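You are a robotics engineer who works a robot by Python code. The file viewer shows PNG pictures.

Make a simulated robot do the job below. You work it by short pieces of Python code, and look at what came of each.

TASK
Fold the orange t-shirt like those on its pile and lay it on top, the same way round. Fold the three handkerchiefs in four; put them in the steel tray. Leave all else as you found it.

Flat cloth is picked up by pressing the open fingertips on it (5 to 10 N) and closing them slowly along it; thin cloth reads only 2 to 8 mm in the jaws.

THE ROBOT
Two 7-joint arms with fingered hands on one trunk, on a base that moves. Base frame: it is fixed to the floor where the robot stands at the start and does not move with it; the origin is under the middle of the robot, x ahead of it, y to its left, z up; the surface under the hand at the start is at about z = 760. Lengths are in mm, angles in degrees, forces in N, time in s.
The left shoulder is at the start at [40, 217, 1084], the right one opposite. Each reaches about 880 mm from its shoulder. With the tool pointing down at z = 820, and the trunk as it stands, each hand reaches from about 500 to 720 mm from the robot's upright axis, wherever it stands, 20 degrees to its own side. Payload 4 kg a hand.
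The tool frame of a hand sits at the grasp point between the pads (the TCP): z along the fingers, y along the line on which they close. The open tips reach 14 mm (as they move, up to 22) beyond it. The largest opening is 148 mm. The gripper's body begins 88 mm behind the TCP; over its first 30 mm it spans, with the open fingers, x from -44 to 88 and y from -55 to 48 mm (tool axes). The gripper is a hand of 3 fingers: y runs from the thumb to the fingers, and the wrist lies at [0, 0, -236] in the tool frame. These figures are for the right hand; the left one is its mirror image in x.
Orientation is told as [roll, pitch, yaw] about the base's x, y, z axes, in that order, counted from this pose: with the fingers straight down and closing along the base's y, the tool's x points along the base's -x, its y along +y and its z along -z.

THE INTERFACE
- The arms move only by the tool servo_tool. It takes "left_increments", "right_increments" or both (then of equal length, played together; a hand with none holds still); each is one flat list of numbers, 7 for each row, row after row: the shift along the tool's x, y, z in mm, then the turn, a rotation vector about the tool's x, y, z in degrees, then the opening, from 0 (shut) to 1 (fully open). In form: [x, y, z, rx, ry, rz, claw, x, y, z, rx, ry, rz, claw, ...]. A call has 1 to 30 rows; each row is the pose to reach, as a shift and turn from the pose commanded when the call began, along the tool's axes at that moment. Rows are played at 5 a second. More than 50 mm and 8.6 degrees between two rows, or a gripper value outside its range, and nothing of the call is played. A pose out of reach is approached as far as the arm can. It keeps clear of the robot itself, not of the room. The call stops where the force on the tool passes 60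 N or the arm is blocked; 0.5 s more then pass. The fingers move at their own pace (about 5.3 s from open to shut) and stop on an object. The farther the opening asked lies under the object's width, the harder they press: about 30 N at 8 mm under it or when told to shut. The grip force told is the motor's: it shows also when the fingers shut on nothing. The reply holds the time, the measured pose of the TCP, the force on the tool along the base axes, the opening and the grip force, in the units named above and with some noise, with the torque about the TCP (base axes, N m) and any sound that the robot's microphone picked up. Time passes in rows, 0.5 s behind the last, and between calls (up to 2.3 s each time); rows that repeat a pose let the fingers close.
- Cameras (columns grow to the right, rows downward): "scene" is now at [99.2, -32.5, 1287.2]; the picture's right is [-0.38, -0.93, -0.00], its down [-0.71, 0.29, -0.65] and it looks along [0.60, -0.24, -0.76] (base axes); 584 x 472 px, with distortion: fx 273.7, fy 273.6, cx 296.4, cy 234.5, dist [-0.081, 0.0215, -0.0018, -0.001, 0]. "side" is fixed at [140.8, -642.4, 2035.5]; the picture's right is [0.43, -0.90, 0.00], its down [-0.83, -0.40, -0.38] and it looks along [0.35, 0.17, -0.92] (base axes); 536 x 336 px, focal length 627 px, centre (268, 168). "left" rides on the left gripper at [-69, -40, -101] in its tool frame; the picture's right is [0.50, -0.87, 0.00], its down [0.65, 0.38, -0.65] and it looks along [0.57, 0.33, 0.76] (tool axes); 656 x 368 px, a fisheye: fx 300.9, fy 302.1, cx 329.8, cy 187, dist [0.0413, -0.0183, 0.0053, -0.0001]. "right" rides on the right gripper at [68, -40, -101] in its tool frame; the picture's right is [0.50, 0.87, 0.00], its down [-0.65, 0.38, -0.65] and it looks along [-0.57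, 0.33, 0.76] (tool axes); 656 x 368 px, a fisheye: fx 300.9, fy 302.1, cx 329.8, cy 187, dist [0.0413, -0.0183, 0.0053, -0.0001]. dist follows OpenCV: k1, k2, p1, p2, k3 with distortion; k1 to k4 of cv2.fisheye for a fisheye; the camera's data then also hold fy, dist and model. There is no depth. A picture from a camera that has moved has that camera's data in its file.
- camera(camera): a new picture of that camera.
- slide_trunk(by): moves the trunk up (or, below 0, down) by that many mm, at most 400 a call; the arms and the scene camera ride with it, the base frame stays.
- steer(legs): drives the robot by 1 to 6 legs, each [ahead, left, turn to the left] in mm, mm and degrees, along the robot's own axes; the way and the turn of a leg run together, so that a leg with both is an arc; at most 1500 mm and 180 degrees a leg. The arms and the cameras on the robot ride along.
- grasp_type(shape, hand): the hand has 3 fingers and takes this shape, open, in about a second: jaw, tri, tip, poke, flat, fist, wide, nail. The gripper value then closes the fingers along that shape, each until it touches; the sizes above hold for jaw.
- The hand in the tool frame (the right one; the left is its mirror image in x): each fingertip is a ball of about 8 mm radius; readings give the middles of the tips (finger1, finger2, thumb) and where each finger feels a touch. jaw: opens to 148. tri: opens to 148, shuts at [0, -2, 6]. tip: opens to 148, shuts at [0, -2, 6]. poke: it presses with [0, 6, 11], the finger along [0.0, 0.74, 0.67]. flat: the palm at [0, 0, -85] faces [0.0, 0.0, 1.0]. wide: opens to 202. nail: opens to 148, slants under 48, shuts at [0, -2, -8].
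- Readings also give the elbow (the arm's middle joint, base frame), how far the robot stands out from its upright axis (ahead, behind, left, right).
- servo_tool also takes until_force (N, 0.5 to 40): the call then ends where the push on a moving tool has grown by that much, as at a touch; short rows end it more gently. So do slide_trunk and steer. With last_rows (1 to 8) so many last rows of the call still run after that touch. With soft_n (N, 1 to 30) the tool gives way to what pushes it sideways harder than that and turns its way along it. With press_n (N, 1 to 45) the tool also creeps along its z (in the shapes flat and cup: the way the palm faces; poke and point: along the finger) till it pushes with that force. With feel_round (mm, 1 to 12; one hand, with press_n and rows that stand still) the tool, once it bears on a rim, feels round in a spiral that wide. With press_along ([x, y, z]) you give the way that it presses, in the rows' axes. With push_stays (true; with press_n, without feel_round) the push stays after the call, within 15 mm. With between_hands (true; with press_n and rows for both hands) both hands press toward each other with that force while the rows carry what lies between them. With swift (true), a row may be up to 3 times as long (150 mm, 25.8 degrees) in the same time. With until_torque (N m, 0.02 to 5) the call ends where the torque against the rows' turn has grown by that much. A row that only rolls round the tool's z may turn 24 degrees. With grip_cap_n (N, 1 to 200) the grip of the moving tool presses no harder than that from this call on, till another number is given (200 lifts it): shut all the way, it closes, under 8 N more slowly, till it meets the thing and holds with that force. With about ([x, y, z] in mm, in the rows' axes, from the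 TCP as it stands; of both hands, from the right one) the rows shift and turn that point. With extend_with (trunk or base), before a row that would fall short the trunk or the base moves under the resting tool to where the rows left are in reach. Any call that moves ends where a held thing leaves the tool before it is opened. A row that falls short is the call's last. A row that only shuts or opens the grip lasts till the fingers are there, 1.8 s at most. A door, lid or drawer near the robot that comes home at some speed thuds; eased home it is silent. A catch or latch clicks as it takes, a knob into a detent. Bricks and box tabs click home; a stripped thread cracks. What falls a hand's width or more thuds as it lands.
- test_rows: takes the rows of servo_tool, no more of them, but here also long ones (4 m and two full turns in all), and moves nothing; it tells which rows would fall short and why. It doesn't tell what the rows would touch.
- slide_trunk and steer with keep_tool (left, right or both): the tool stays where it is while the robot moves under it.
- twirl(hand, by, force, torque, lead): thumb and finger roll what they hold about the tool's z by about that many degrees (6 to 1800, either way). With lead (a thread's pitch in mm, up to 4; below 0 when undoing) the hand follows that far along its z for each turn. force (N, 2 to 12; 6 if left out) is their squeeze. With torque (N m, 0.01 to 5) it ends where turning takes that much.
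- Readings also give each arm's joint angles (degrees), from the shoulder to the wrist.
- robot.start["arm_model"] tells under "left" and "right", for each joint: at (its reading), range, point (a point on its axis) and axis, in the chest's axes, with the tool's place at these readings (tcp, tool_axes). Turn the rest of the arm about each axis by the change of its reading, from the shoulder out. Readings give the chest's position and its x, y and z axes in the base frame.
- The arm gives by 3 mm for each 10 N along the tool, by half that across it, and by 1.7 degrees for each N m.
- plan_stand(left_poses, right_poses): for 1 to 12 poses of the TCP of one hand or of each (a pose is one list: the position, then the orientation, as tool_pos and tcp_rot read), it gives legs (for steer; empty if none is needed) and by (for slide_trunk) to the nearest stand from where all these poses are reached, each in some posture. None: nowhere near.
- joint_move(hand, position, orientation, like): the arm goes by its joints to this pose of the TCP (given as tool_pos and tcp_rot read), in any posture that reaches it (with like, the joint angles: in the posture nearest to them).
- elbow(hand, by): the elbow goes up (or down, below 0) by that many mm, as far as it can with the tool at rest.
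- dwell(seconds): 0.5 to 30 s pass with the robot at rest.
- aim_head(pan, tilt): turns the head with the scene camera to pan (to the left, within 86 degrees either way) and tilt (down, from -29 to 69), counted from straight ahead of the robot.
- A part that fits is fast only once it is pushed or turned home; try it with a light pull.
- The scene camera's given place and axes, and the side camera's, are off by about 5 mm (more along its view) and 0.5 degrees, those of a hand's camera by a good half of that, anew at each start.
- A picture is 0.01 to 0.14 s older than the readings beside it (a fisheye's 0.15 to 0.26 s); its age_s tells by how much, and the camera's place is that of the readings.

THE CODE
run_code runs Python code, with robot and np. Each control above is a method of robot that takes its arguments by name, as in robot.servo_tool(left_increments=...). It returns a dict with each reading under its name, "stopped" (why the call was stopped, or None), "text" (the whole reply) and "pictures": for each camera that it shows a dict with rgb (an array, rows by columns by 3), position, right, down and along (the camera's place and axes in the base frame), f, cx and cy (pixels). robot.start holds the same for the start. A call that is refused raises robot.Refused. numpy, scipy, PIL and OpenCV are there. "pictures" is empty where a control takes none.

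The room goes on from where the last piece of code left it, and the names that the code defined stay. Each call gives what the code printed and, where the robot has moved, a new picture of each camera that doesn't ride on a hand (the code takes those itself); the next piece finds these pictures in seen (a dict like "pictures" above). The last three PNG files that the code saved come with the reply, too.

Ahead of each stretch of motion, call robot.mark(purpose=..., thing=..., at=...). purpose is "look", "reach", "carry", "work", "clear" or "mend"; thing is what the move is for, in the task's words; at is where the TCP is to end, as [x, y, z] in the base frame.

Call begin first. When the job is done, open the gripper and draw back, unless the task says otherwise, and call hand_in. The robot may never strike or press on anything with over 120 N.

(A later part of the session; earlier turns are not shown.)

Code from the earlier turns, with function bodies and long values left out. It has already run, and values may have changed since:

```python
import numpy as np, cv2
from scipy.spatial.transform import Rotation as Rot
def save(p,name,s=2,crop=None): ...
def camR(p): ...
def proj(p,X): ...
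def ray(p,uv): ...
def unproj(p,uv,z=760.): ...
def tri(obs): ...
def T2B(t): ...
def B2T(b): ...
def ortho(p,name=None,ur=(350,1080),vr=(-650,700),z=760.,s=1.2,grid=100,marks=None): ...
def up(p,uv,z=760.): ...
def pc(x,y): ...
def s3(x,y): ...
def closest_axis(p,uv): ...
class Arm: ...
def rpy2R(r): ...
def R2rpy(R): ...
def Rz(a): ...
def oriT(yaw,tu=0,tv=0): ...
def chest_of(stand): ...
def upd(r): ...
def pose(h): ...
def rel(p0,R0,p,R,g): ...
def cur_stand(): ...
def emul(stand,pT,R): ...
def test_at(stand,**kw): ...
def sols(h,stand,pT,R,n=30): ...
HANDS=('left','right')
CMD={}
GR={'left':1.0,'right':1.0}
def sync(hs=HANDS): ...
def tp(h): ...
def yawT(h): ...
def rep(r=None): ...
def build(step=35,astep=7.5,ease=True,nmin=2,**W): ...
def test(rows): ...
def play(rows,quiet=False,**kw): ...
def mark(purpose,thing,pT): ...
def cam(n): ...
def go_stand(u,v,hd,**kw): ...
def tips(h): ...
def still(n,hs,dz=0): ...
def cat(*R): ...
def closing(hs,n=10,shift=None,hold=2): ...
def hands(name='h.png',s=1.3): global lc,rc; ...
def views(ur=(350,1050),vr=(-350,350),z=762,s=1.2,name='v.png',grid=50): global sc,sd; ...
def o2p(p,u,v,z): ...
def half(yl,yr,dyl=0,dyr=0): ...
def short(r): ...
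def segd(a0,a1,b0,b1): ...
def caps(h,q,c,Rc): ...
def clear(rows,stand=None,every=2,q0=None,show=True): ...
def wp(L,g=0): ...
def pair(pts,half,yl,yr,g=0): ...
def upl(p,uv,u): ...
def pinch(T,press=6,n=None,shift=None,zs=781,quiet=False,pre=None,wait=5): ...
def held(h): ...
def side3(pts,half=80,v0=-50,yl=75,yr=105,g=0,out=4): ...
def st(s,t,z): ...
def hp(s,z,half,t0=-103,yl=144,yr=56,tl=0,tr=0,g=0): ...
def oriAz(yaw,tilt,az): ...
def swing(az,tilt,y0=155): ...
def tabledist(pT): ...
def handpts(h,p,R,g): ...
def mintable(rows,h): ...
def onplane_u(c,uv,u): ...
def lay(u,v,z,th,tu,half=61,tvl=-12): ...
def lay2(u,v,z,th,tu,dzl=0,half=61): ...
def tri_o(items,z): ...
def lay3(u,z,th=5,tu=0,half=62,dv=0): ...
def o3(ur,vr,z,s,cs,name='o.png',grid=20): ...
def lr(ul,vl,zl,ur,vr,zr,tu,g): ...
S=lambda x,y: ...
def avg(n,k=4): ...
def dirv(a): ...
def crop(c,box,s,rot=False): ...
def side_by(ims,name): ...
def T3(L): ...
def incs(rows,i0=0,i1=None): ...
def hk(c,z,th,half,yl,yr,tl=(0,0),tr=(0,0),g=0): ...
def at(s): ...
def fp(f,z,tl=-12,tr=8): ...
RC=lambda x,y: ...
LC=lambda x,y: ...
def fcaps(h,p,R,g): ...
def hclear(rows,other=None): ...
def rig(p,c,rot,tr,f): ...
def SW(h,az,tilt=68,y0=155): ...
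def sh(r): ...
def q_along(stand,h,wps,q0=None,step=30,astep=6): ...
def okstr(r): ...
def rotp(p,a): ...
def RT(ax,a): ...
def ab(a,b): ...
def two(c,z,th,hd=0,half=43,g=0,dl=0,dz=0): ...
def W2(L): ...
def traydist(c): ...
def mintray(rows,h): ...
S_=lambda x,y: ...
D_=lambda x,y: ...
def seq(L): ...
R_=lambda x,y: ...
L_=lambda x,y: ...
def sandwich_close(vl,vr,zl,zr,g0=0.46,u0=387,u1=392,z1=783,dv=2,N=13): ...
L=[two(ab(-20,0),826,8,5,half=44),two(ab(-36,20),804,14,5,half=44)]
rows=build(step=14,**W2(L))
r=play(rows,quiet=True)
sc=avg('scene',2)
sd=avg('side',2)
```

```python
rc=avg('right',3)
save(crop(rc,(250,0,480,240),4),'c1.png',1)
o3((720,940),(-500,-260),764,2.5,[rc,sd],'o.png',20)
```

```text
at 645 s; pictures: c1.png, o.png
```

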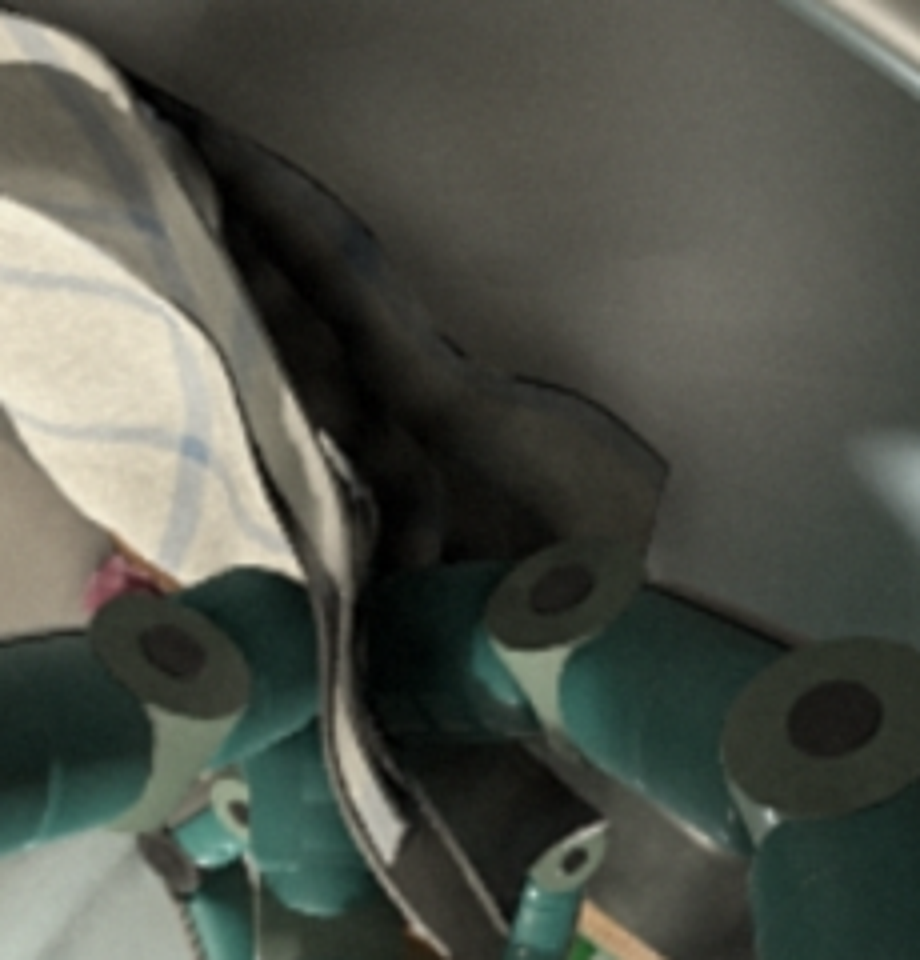

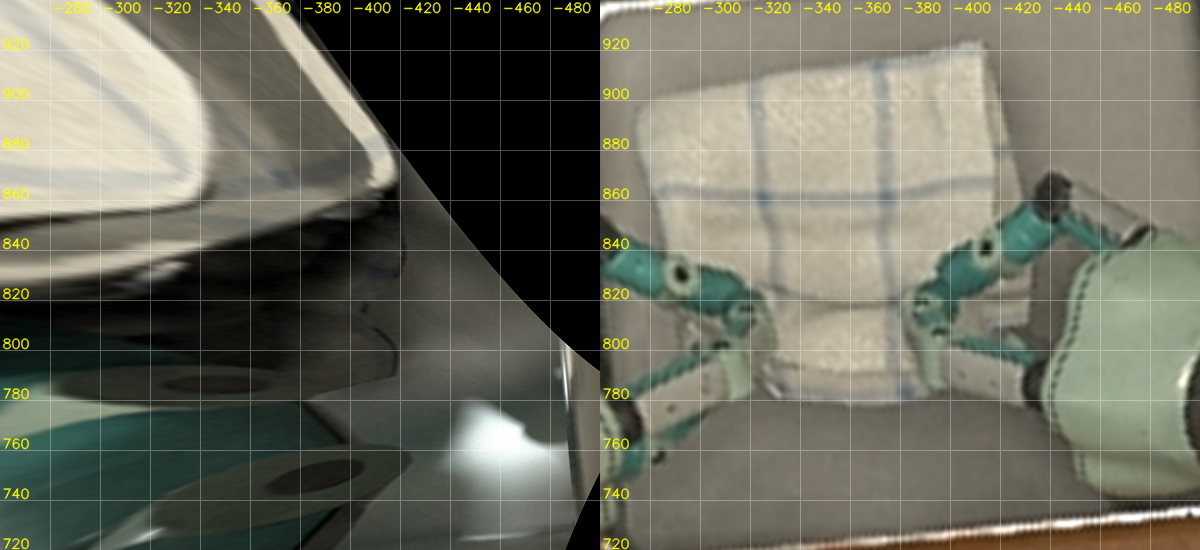

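```python
def linkpts(h,p,R,g):
    out={}
    sx=1 if h=='right' else -1
    for k,d in enumerate([(0,-1),(0.866*sx,0.5),(-0.866*sx,0.5)]):
        d=np.array([d[0],d[1],0.])
        for nm,r_,z_,rad in (('t',8+74*g,6,8),('d',22+66*g,-14,10),('k',41+48*g,-46,11),('p',40+30*g,-64,11),('q',38+12*g,-84,12)):
            out[nm+str(k)]=(B2T(p+R@(d*r_+[0,0,z_])),rad)
    hp_=handpts(h,p,R,g); out['cam']=hp_['cam']; out['body']=hp_['body']
    return out
def mt(rows,h,fn=None):
    fn=fn or traydist; best=[]
    for i,(p,R,g) in enumerate(rows[h]):
        d={k:fn(c)-rad for k,(c,rad) in linkpts(h,p,R,g).items()}; k=min(d,key=d.get); best.append(f'{k}:{d[k]:.0f}')
    return ' '.join(best)
sync(); GR['left']=GR['right']=0
print('now',mt(still(1,HANDS),'left'),mt(still(1,HANDS),'right'))
def SWh(h,az,tilt,hd): return RT([0,0,1],hd)@SW(h,az,tilt,150)
def P(h,a,b,z,az,tilt,g,hd=5): return (T2B(np.array(list(ab(a,b))+[z])),SWh(h,az,tilt,hd),g)
sq=[(-36,0,807,53,51,0.05),(-37,0,806,52,45,0.14),(-39,1,804,50,39,0.21),(-44,3,803,48,34,0.26),(-53,6,804,46,30,0.28),(-63,8,812,46,27,0.29),(-70,11,830,48,25,0.3),(-72,16,855,52,24,0.3)]
rows={'left':[P('left',a,58+o,z,az,t,g) for a,o,z,az,t,g in sq],'right':[P('right',a,-29-o,z,az,t,g) for a,o,z,az,t,g in sq]}
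test(rows); clear(rows); hclear(rows); print(mt(rows,'left')); print(mt(rows,'right'))
for i in range(len(sq)): print(np.round(linkpts('left',*rows['left'][i])['t1'][0]),np.round(linkpts('left',*rows['left'][i])['t2'][0]),np.round(linkpts('left',*rows['left'][i])['t0'][0]))
```

```text
now p1:7 cam:16
test 8 rows: every row is in reach
clearance (23, 4, 'palm', 'palm') ik err 0.4 {'left': [80, 25, -75, 84, -131, 91, 43], 'right': [82, 23, -77, 76, -122, 88, 29]}
hand clearance (-5, 4, 3, 5)
k1:9 k1:9 k1:10 k1:12 t1:14 d1:17 t1:27 t1:46
t1:24 t1:19 t1:15 t1:13 t1:14 d1:17 t1:27 t1:46
[ 795. -326.  794.] [ 795. -341.  808.] [ 810. -328.  808.]
[ 790. -322.  789.] [ 792. -347.  808.] [ 815. -325.  808.]
[ 784. -317.  785.] [ 789. -351.  807.] [ 818. -322.  807.]
[ 775. -313.  783.] [ 783. -353.  806.] [ 816. -319.  806.]
[ 763. -310.  784.] [ 775. -353.  806.] [ 808. -315.  806.]
[ 752. -307.  793.] [ 765. -352.  813.] [ 798. -314.  813.]
[ 744. -303.  812.] [ 756. -351.  831.] [ 792. -312.  831.]
[ 743. -297.  837.] [ 752. -345.  856.] [ 790. -310.  856.]
at 645 s; pictures: scene, side
```

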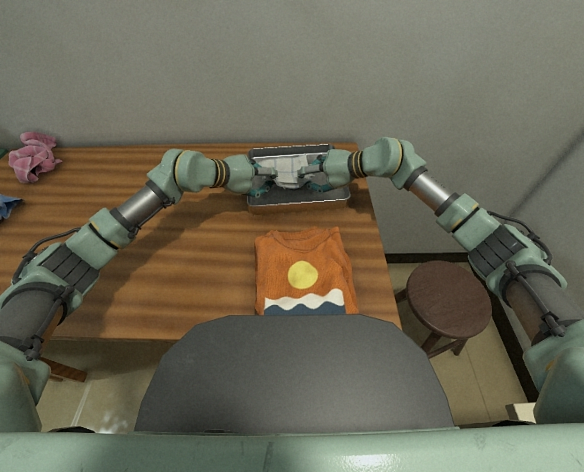

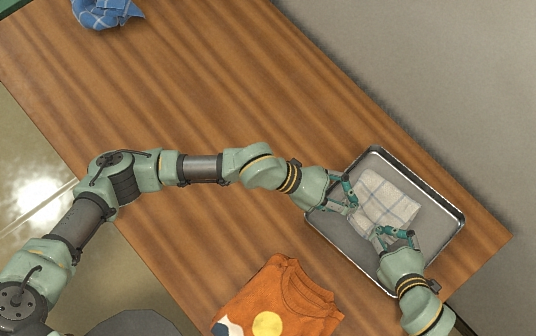

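```python
sq=[(-36,0,808,53,50,0.05),(-37,0,807,52,44,0.13),(-40,2,805,50,39,0.19),(-46,5,804,48,36,0.23),(-55,9,805,46,34,0.25),(-65,13,813,46,32,0.25),(-72,18,832,48,30,0.27),(-74,26,860,52,28,0.3)]
rows={'left':[P('left',a,56+o*0.7,z,az,t,g) for a,o,z,az,t,g in sq],'right':[P('right',a,-31-o*1.6,z,az,t,g) for a,o,z,az,t,g in sq]}
d=hclear(rows); print(mt(rows,'left')); print(mt(rows,'right'))
if d>3:
    mark('clear','white handkerchief',list(ab(-74,74))+[860])
    r=play(rows,quiet=True); rep(r)
    sc=avg('scene',2); sd=avg('side',2); hands('h.png',1.3)
    o3((700,970),(-520,-250),770,2.2,[sd,sc,rc],'o.png',20)
```

```text
hand clearance (6, 3, 3, 5)
k1:12 k1:13 k1:13 k1:13 k1:14 d1:16 d1:27 t1:48
t1:25 t1:20 t1:16 t1:14 k1:14 d1:16 d1:27 t1:48
Traceback (most recent call last):
  File "code199", line 6, in <module>
    r=play(rows,quiet=True); rep(r)
Refused: row 1 steps farther than a row can; nothing moved
at 645 s; pictures: scene, side
```

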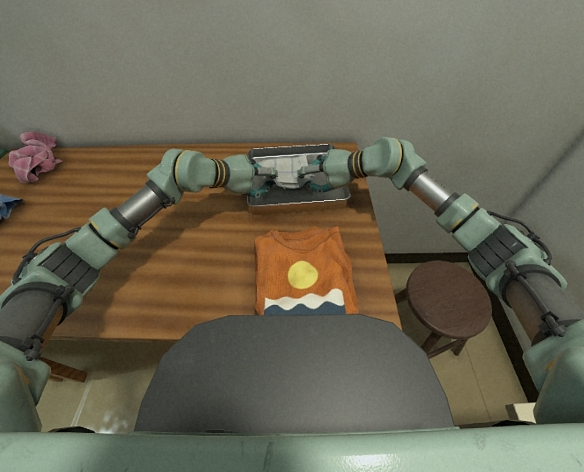

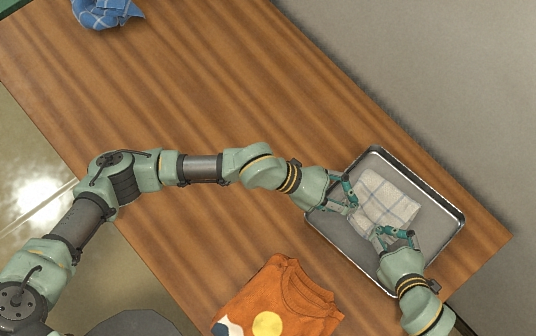

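```python
def dens(rows,step=45,astep=8):
    hs=list(rows); out={h:[] for h in hs}; prev={h:(*CMD[h],GR[h]) for h in hs}
    for i in range(len(rows[hs[0]])):
        n=1
        for h in hs:
            p,R,g=rows[h][i]; p0,R0,g0=prev[h]
            n=max(n,int(np.ceil(np.linalg.norm(p-p0)/step)),int(np.ceil(np.degrees(Rot.from_matrix(R0.T@R).magnitude())/astep)))
        for h in hs:
            p,R,g=rows[h][i]; p0,R0,g0=prev[h]; rv=Rot.from_matrix(R0.T@R).as_rotvec()
            for k in range(1,n+1):
                f=k/n; out[h].append((p0+(p-p0)*f,R0@Rot.from_rotvec(rv*f).as_matrix(),g0+(g-g0)*f))
            prev[h]=rows[h][i]
    return out
rows=dens(rows); print(mt(rows,'left'))
r=play(rows,quiet=True); rep(r)
sc=avg('scene',2); sd=avg('side',2); hands('h.png',1.3)
o3((700,970),(-520,-250),770,2.2,[sd,sc,rc],'o.png',20)
```

```text
k1:9 k1:12 k1:13 k1:13 k1:13 k1:14 d1:16 d1:27 t1:48
  | left joints allow a turn about the tool's z of: [230.0, -150.0]
  | right joints allow a turn about the tool's z of: [170.0, -200.0]
L T [ 756.8 -314.   858.3] yaw 105.9 zT [ 0.33 -0.35 -0.88] F [-0.4 -0.4  1. ] w 43.4 gf 0.1 q [78, 29, -72, 90, -133, 88, 46]
R T [ 770.7 -461.5  860.4] yaw 84.2 zT [ 0.26  0.39 -0.88] F [-1.3 -2.3 -3.2] w 43.6 gf 0.2 q [81, 29, -75, 81, -122, 85, 28]
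t 647.4 stand [ 138.8 -381.4   -0.2 1077.9]
at 647 s; pictures: scene, side, h.png, o.png
```

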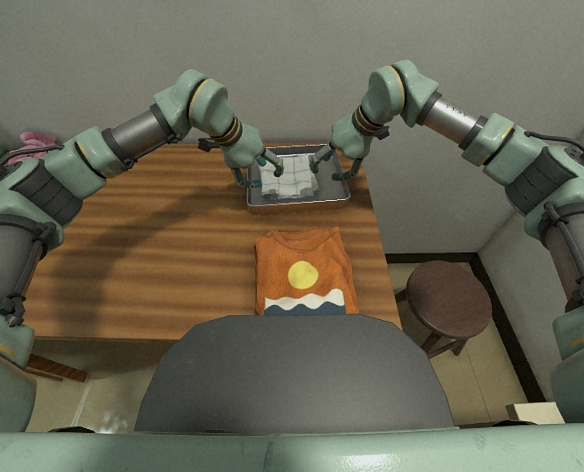

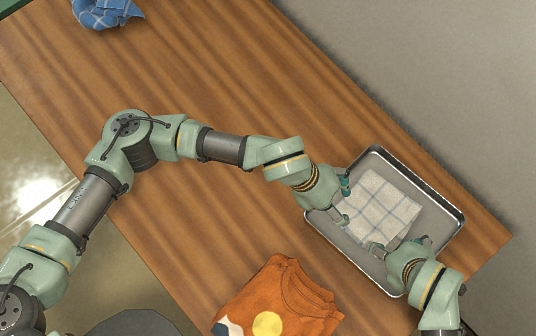

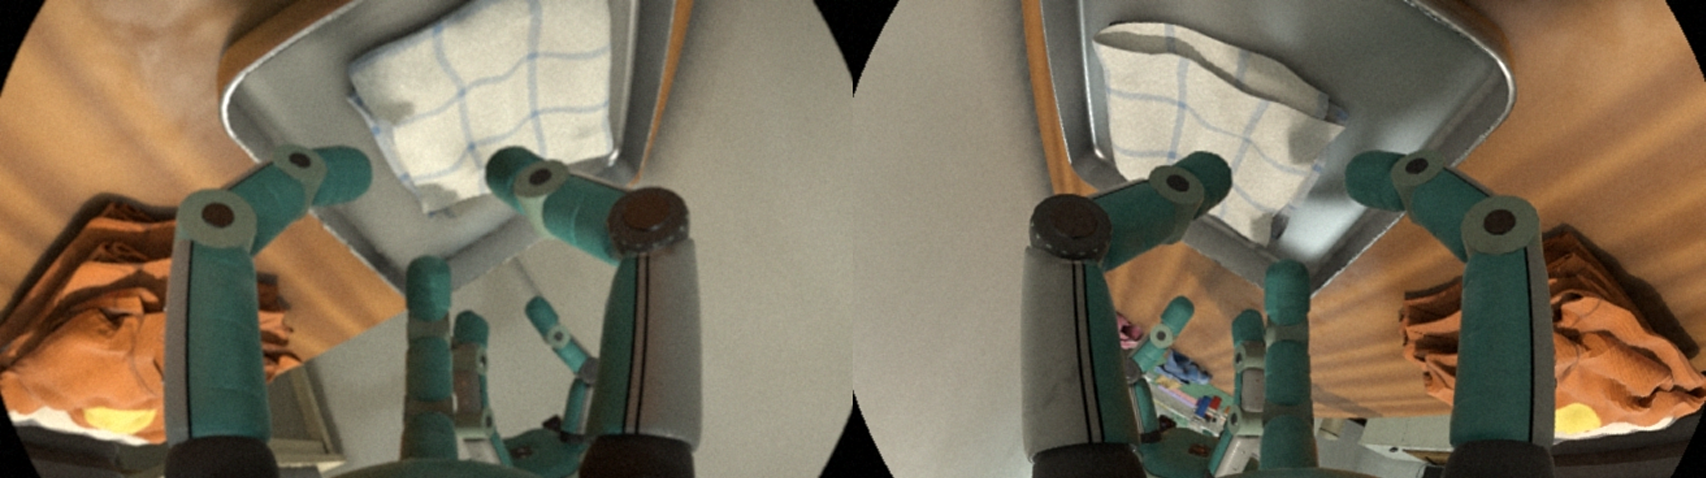

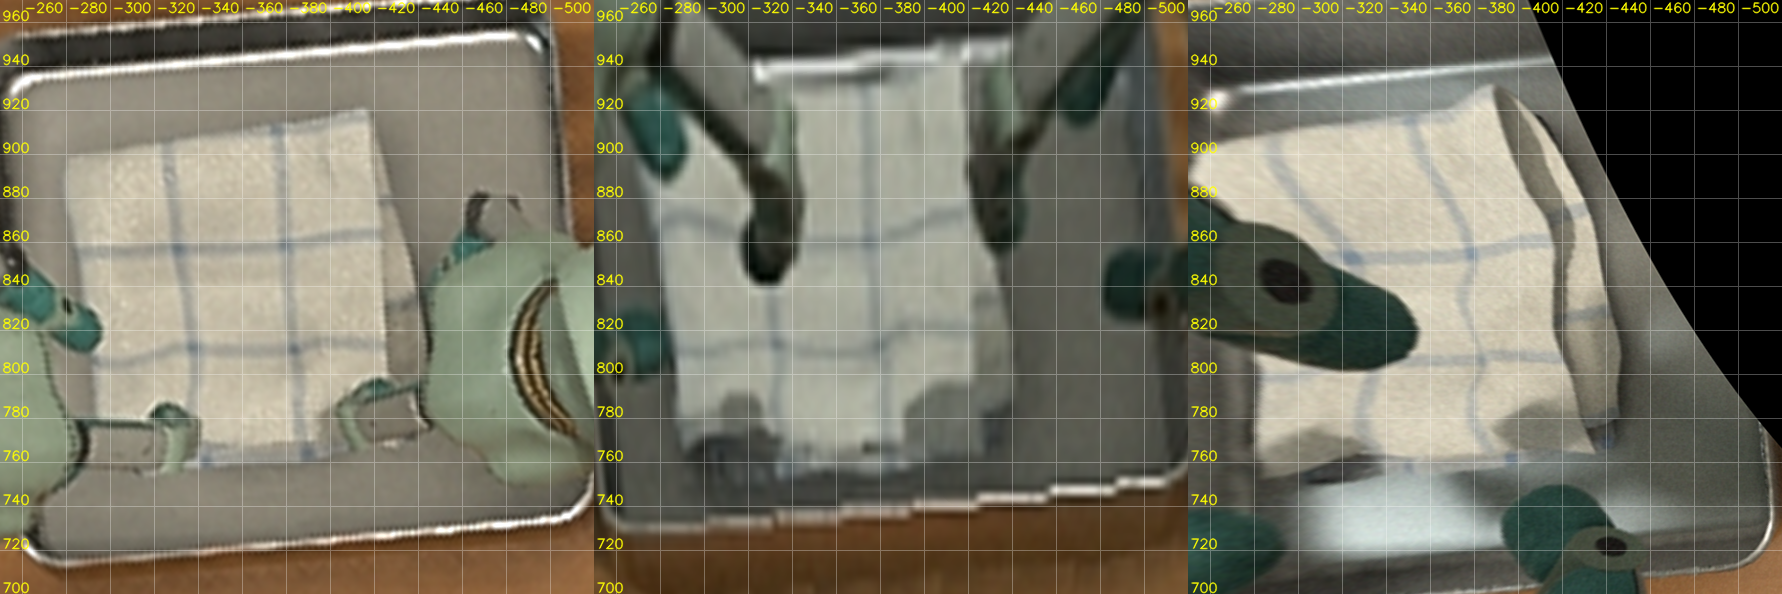

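```python
RLp,RRp=SW('left',38,36,150),SW('right',32,38,150)
def lowz(h,R,g): return min(c[2]-rad for k,(c,rad) in linkpts(h,T2B(np.array([0,0,0.])),R,g).items())
print(lowz('left',RLp,0.03),lowz('right',RRp,0.03))
zl=766-lowz('left',RLp,0.03); zr=766-lowz('right',RRp,0.03)
W=dict(left=[([835,-305,845],RLp,0.12),([880,-305,815],RLp,0.03),([882,-305,zl+10],RLp,0.03)],right=[([850,-420,845],RRp,0.12),([896,-398,815],RRp,0.03),([898,-398,zr+10],RRp,0.03)])
rows=build(step=25,**W); test(rows); clear(rows); hclear(rows); print(mt(rows,'left')); print(mt(rows,'right'))
```

```text
-18.861135085104266 -19.01998637211215
test 10 rows: every row is in reach
clearance (17, 9, 'palm', 'palm') ik err 0.3 {'left': [72, 16, -66, 54, -131, 68, 36], 'right': [74, 7, -69, 46, -134, 63, 47]}
hand clearance (7, 7, 3, 5)
t1:51 t1:51 t1:50 d1:48 d1:45 d1:42 d1:37 k1:29 k1:15 k1:8
t1:52 d1:58 d1:62 t1:65 t1:62 t1:57 t1:49 t1:36 t1:22 t1:14
at 647 s; pictures: scene, side
```

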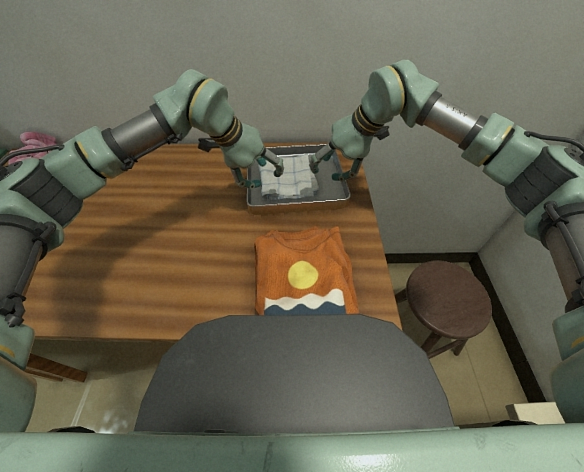

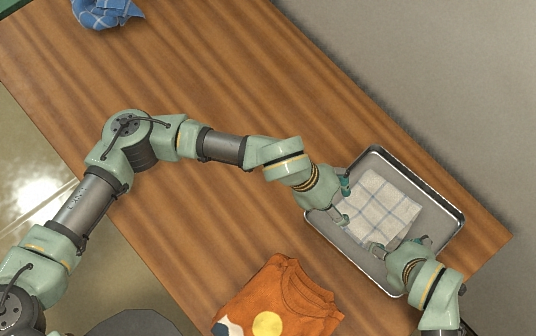

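```python
Rp=oriAz(99,37,9); g=0.62
lp=linkpts('right',T2B(np.zeros(3)),Rp,g); mid=(lp['t1'][0]+lp['t2'][0])/2; print(mid)
tgt=np.array([892,-350,774.])-mid
W=dict(right=[([840,-410,868],oriAz(94,33,25),0.48),(list(tgt+[-6,-3,45]),Rp,g),(list(tgt+[0,0,8]),Rp,g)],
       left=[([715,-250,885],oriAz(104,22,-50),0.3),([660,-170,915],oriAz(100,10,-50),0.28),([640,-140,925],oriT(100),0.25)])
rows=build(step=28,**W); test(rows); clear(rows); hclear(rows); print(mt(rows,'right'))
```

```text
[-17.68391824  -2.80085749 -21.00470978]
test 11 rows: every row is in reach
clearance (73, 0, 'palm', 'palm') ik err 0.4 {'left': [99, 44, -88, 99, -123, 120, 25], 'right': [80, -9, -83, 29, -139, 62, 19]}
hand clearance (47, 0, 3, 5)
t1:52 t1:59 t1:64 d1:69 d1:74 t1:72 t1:66 t1:57 t1:44 t1:23 t1:12
at 647 s; pictures: scene, side
```

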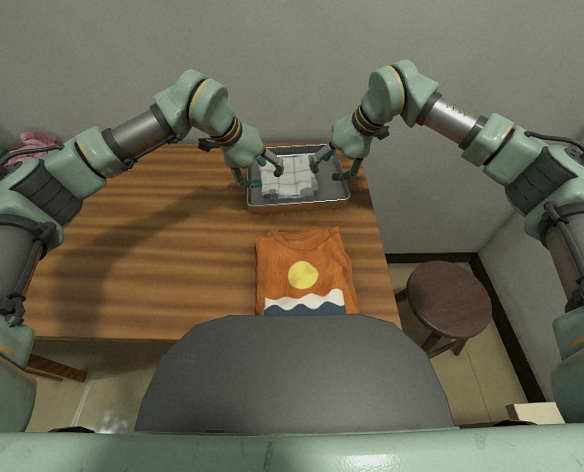

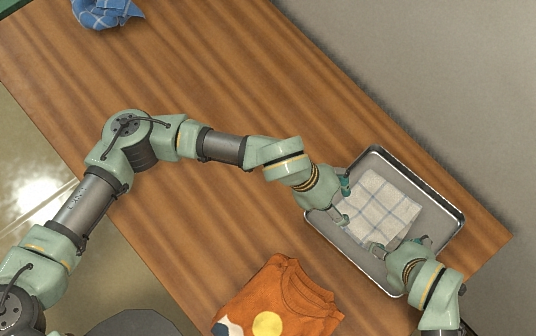

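```python
mark('work','white handkerchief',list(tgt))
r=play(rows,quiet=True); rep(r)
rows={'right':[(T2B(tgt+[0,0,dz]),Rp,g) for dz in (3,-1,-4,-6)]}
r=play(rows,until_force=4,quiet=True); rep(r); sync(['right'])
mark('clear','white handkerchief',[640,-560,925])
rows=build(step=35,right=[(list(tgt+[-8,0,40]),Rp,g),([780,-430,900],oriAz(90,20,20),0.45),([630,-500,925],oriT(80),0.25)]); test(rows)
r=play(rows,quiet=True); rep(r)
sc=avg('scene',2); sd=avg('side',2)
side_by([crop(sc,(235,120,375,220),7),crop(sd,(295,135,475,305),4.12)],'b.png')
```

```text
| left joints allow a turn about the tool's z of: [200.0, -170.0]
  | right joints allow a turn about the tool's z of: [160.0, -190.0]
L T [ 640.1 -138.5  922.3] yaw 99.8 zT [ 0.01  0.   -1.  ] F [0.  0.  0.8] w 37.4 gf 0.1 q [99, 45, -88, 101, -124, 120, 26]
R T [ 910.  -347.3  802.6] yaw 99.4 zT [ 0.59  0.09 -0.8 ] F [ 0.2 -3.7 -2.2] w 92.3 gf 0.0 q [81, -7, -85, 32, -139, 63, 20]
t 651.1 stand [ 138.8 -381.3   -0.2 1078. ]
STOPPED: stopped in row 4 (right hand): the force on the tool changed by as much as was asked; the commanded pose now lies on the row's line, as far along as the tool got
  | right joints allow a turn about the tool's z of: [160.0, -190.0]
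  | stopped in row 4 (right hand): the force on the tool changed by as much as was asked; the commanded pose now lies on the row's line, as far along as the tool got
L T [ 640.3 -138.5  922. ] yaw 99.8 zT [ 0.  0. -1.] F [0.  0.4 1. ] w 37.4 gf 0.0 q [99, 45, -88, 100, -124, 120, 26]
R T [ 910.4 -347.3  795.5] yaw 99.3 zT [ 0.59  0.09 -0.8 ] F [-0.2 -4.2 -0.4] w 91.8 gf 0.2 q [80, -8, -85, 30, -139, 62, 20]
t 652.6 stand [ 138.8 -381.4   -0.2 1078. ]
test 13 rows: every row is in reach
  | right joints allow a turn about the tool's z of: [160.0, -220.0]
L T [ 640.4 -138.8  922.2] yaw 99.8 zT [ 0.01  0.   -1.  ] F [-0.2  0.5  0.5] w 37.4 gf 0.1 q [99, 45, -88, 100, -124, 120, 25]
R T [ 627.5 -499.6  925. ] yaw 79.9 zT [ 0. -0. -1.] F [ 0.7 -1.  -1.3] w 37.0 gf 0.1 q [100, 30, -88, 100, -120, 117, 42]
t 655.8 stand [ 138.8 -381.4   -0.2 1078. ]
at 656 s; pictures: scene, side, b.png
```

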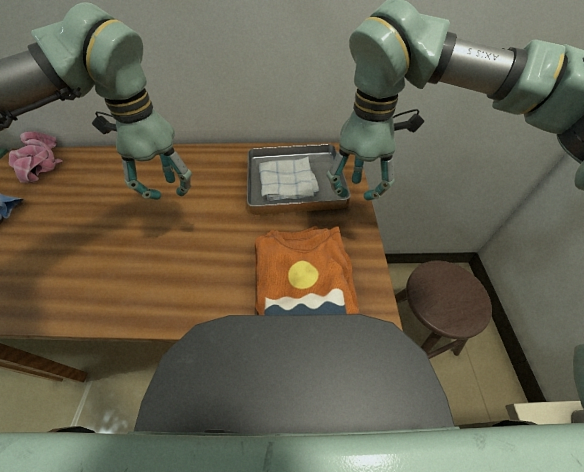

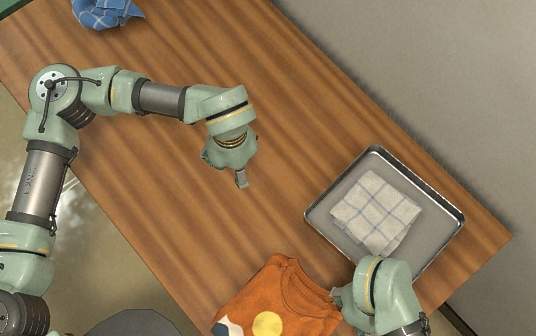

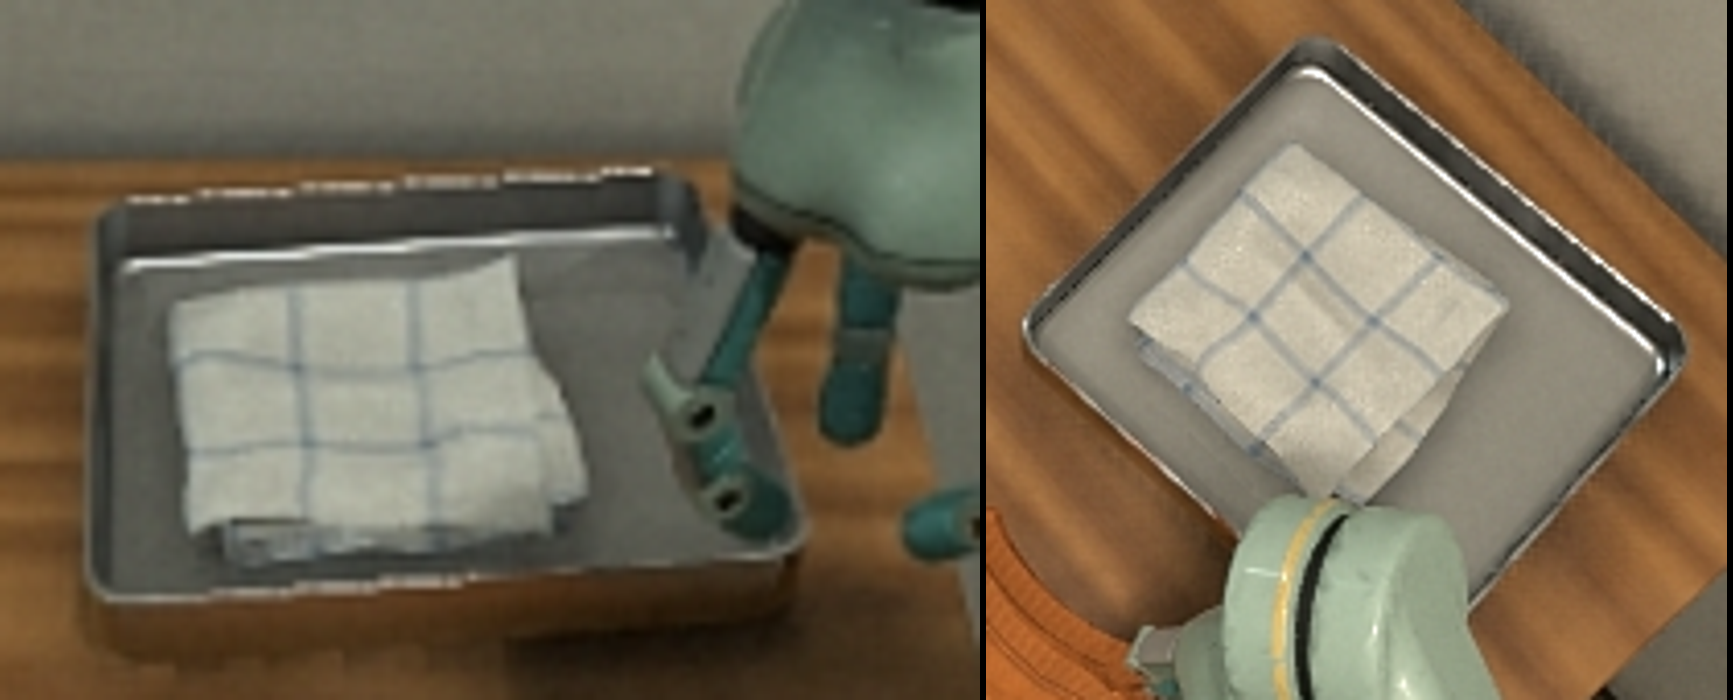

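```python
mark('reach','blue handkerchief',[640,380,922])
r=go_stand(138,140,0); rep(r)
sc=avg('scene',3); sd=avg('side',3); lc=avg('left',3); rc=avg('right',3)
save(np.hstack([lc['rgb'],rc['rgb']]),'h.png',1.4)
o3((580,1030),(280,640),775,1.4,[sd,sc,lc],'o.png',50)
```

```text
L T [641.7 378.7 923. ] yaw 99.7 zT [ 0.  0. -1.] F [-0.1  0.4  0.4] w 37.4 gf 0.1 q [99, 45, -88, 100, -124, 120, 26]
R T [628.2  17.4 924.3] yaw 79.8 zT [ 0. -0. -1.] F [ 0.4 -1.2 -1. ] w 37.0 gf 0.1 q [100, 30, -88, 101, -120, 116, 42]
t 659.0 stand [ 142.3  140.6   -0.3 1078. ]
L T [641.7 378.7 923. ] yaw 99.7 zT [ 0.  0. -1.] F [-0.1  0.4  0.4] w 37.4 gf 0.1 q [99, 45, -88, 100, -124, 120, 26]
R T [628.2  17.4 924.3] yaw 79.8 zT [ 0. -0. -1.] F [ 0.4 -1.2 -1. ] w 37.0 gf 0.1 q [100, 30, -88, 101, -120, 116, 42]
t 659.0 stand [ 142.3  140.6   -0.3 1078. ]
at 659 s; pictures: scene, side, h.png, o.png
```

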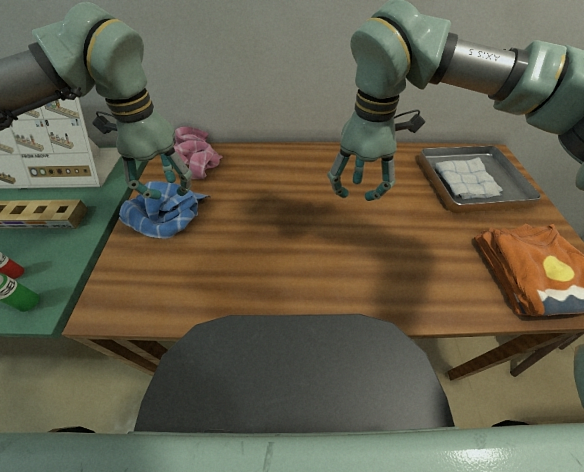

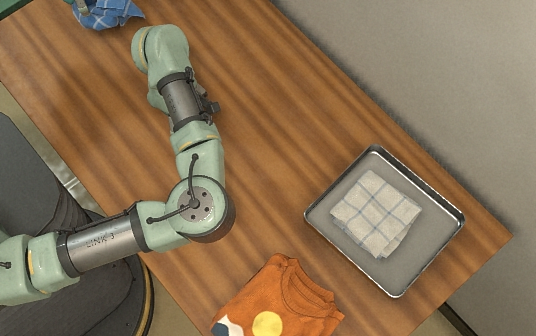

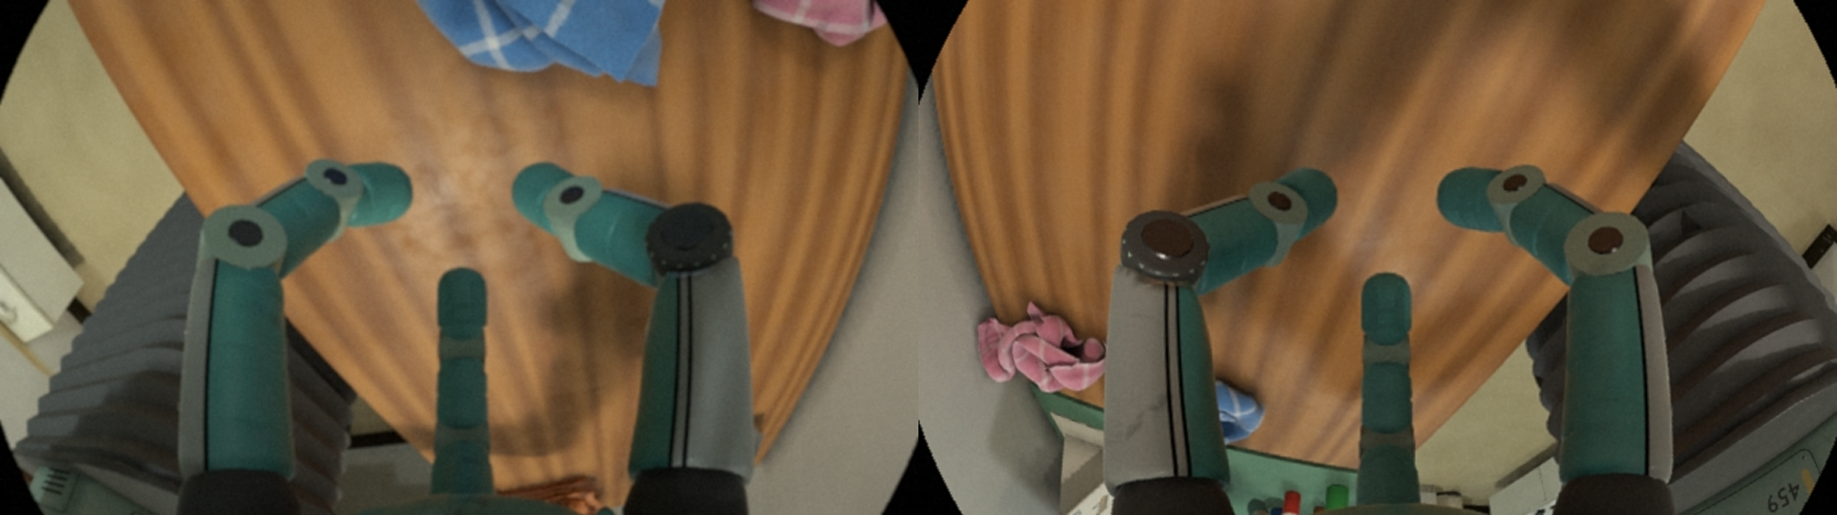

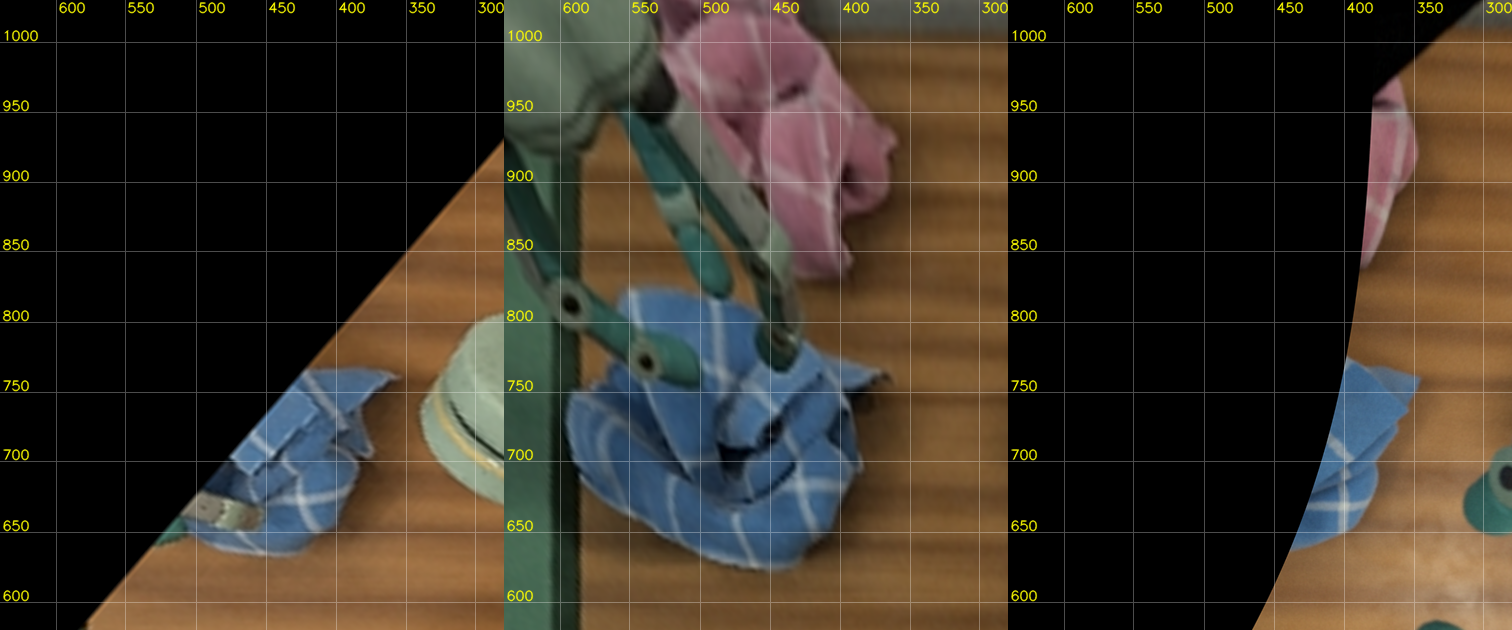

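```python
side_by([crop(sd,(60,0,160,50),9),crop(lc,(290,0,490,100),4.5)],'c1.png')
save(crop(sc,(110,170,220,245),10),'c2.png',1)
print(T3([(sd,(145,17)),(lc,(469,61))]),T3([(sc,(209.5,196.5)),(lc,(469,61))]))
```

```text
(array([759., 350., 785.]), [1.2, 1.2]) (array([750., 356., 790.]), [5.8, 5.8])
at 659 s; pictures: c1.png, c2.png
```

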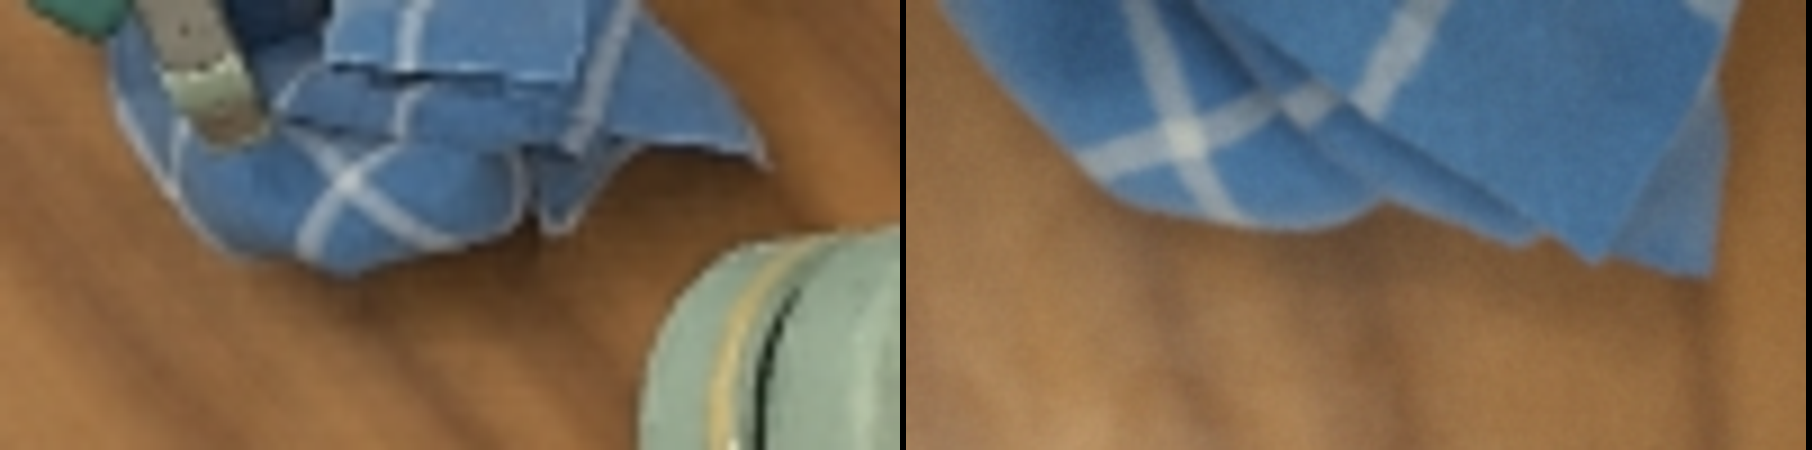

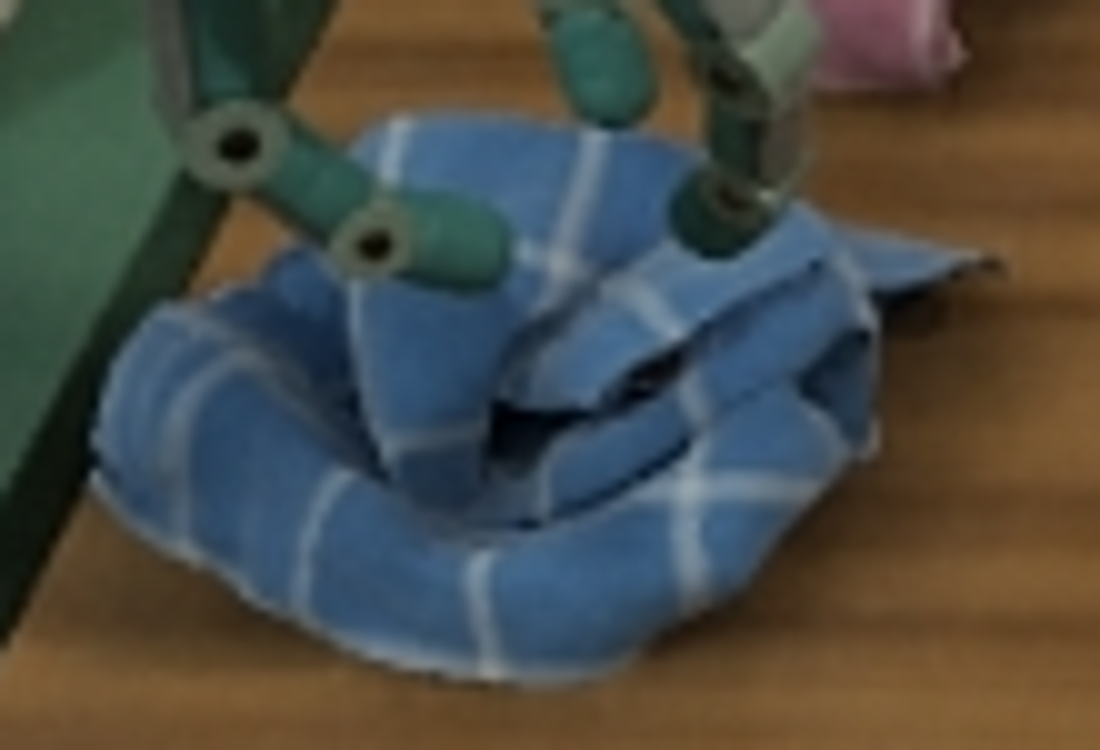

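```python
mark('reach','blue handkerchief',[748,373,778])
rows=build(step=30,left=[([720,365,880],oriT(50),0.22),([746,368,838],oriT(30),0.21)]); test(rows)
r=play(rows,quiet=True); rep(r)
lc0=lc; lc=avg('left',3); sd=avg('side',2)
save(lc['rgb'],'h.png',2.2)
o3((660,830),(300,470),783,3.5,[lc,sd],'o.png',10)
```

```text
test 12 rows: every row is in reach
  | left joints allow a turn about the tool's z of: [120.0, -240.0]
L T [746.2 369.1 837.4] yaw 30.3 zT [-0. -0. -1.] F [-0.3  0.2  0.7] w 32.0 gf 0.1 q [94, 32, -99, 71, -116, 102, -52]
R T [628.4  18.6 924.3] yaw 79.9 zT [ 0. -0. -1.] F [ 0.5 -1.2 -1.7] w 37.0 gf 0.1 q [100, 30, -88, 101, -120, 116, 42]
t 661.9 stand [ 142.3  140.7   -0.3 1078. ]
at 662 s; pictures: scene, side, h.png, o.png
```

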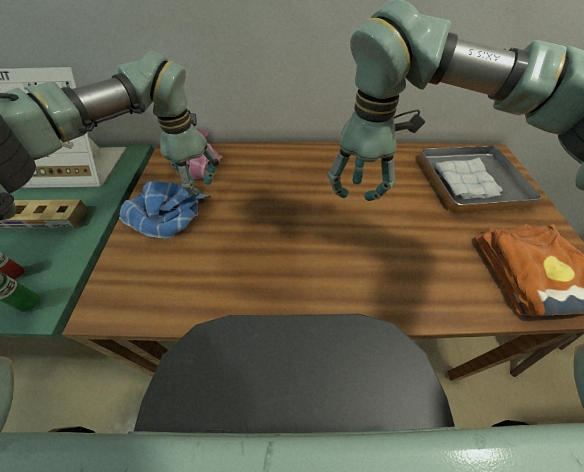

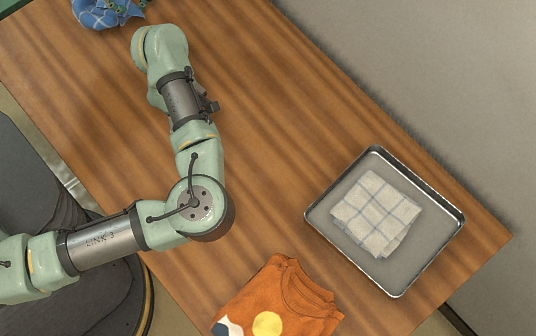

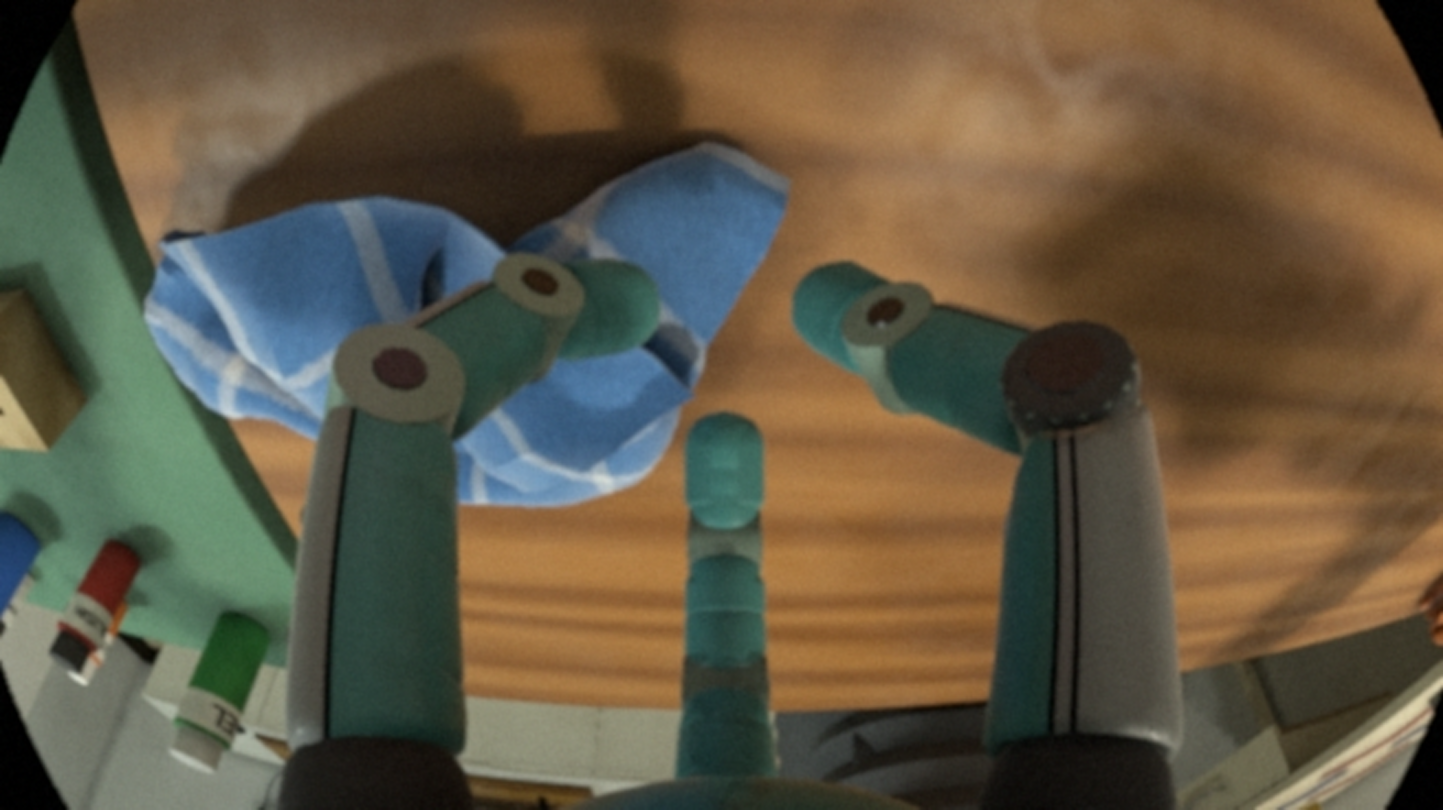

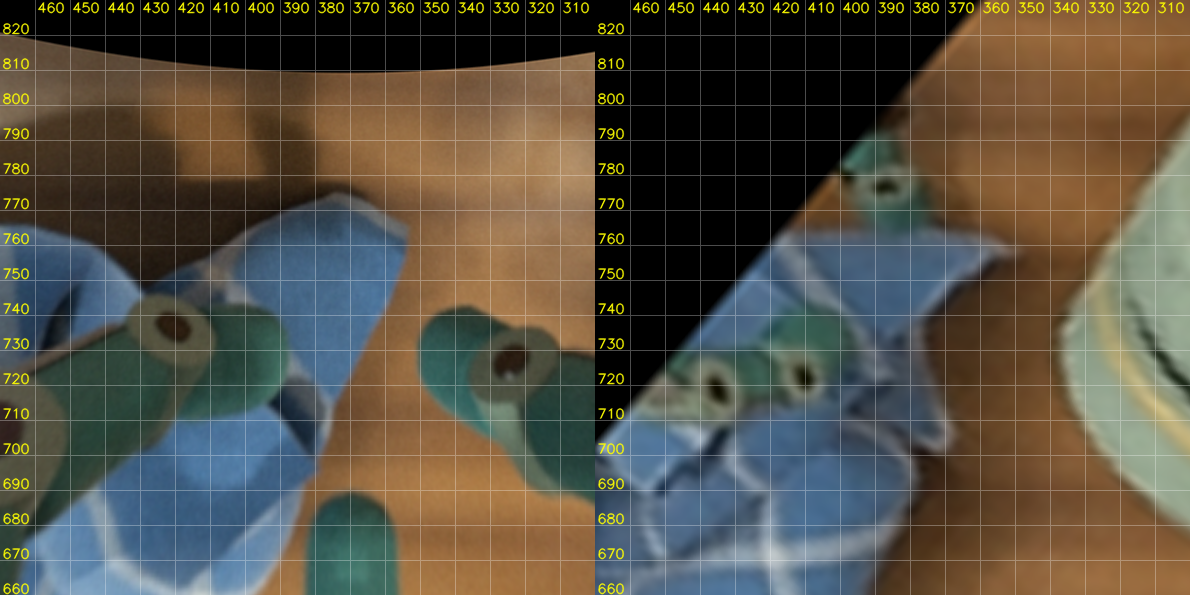

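```python
print('tip',T3([(lc,(790/2.2,183/2.2)),(sd,(145,17.5)),(lc0,(469,61))]))
print('kink',T3([(lc,(705/2.2,143/2.2)),(lc0,(290+(1728-906)/4.5,150/4.5))]))
print('ridge',T3([(lc,(703/2.2,347/2.2)),(sd,(60+640/9,143/9))]))
print('near fold',T3([(lc,(690/2.2,400/2.2)),(sd,(60+555/9,230/9))]))
print('top corner',T3([(lc0,(290+(1595-906)/4.5,262/4.5)),(sd,(60+575/9,80/9))]))
```

```text
tip (array([761., 351., 781.]), [3.2, 1.2, 3.4])
kink (array([770., 372., 774.]), [2.8, 2.8])
ridge (array([730., 370., 799.]), [5.8, 5.8])
near fold (array([701., 374., 785.]), [6.7, 6.7])
top corner (array([724., 373., 824.]), [0.3, 0.3])
at 662 s; pictures: none, as the robot has not moved
```

```python
print('T',T3([(lc,(690/2.2,400/2.2)),(lc0,(290+(1595-906)/4.5,262/4.5))]))
print('T edge line crossing',T3([(lc0,(290+(1372-906)/4.5,115/4.5)),(sd,(60+405/9,72/9))]),T3([(lc,(580/2.2,470/2.2)),(lc0,(290+(1372-906)/4.5,115/4.5))]))
print('far edge',T3([(lc0,(290+(1720-906)/4.5,15/4.5)),(sd,(60+585/9,0/9))]))
o3((660,800),(320,460),822,3.5,[lc,lc0,sd],'o.png',10)
for az,tilt in ((80,60),(70,60),(90,60)):
    print(az,okstr(test_at(cur_stand(),right=[([690,230,870],SW('right',az,35,150)),([722,388,826],SW('right',az,tilt,150))])))
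```

```text
T (array([725., 375., 822.]), [2.6, 2.6])
T edge line crossing (array([694., 405., 823.]), [1.5, 1.5]) (array([698., 406., 818.]), [2.4, 2.4])
far edge (array([751., 404., 812.]), [5.5, 5.5])
80 OK
70 OK
90 OK
at 662 s; pictures: scene, side, o.png
```

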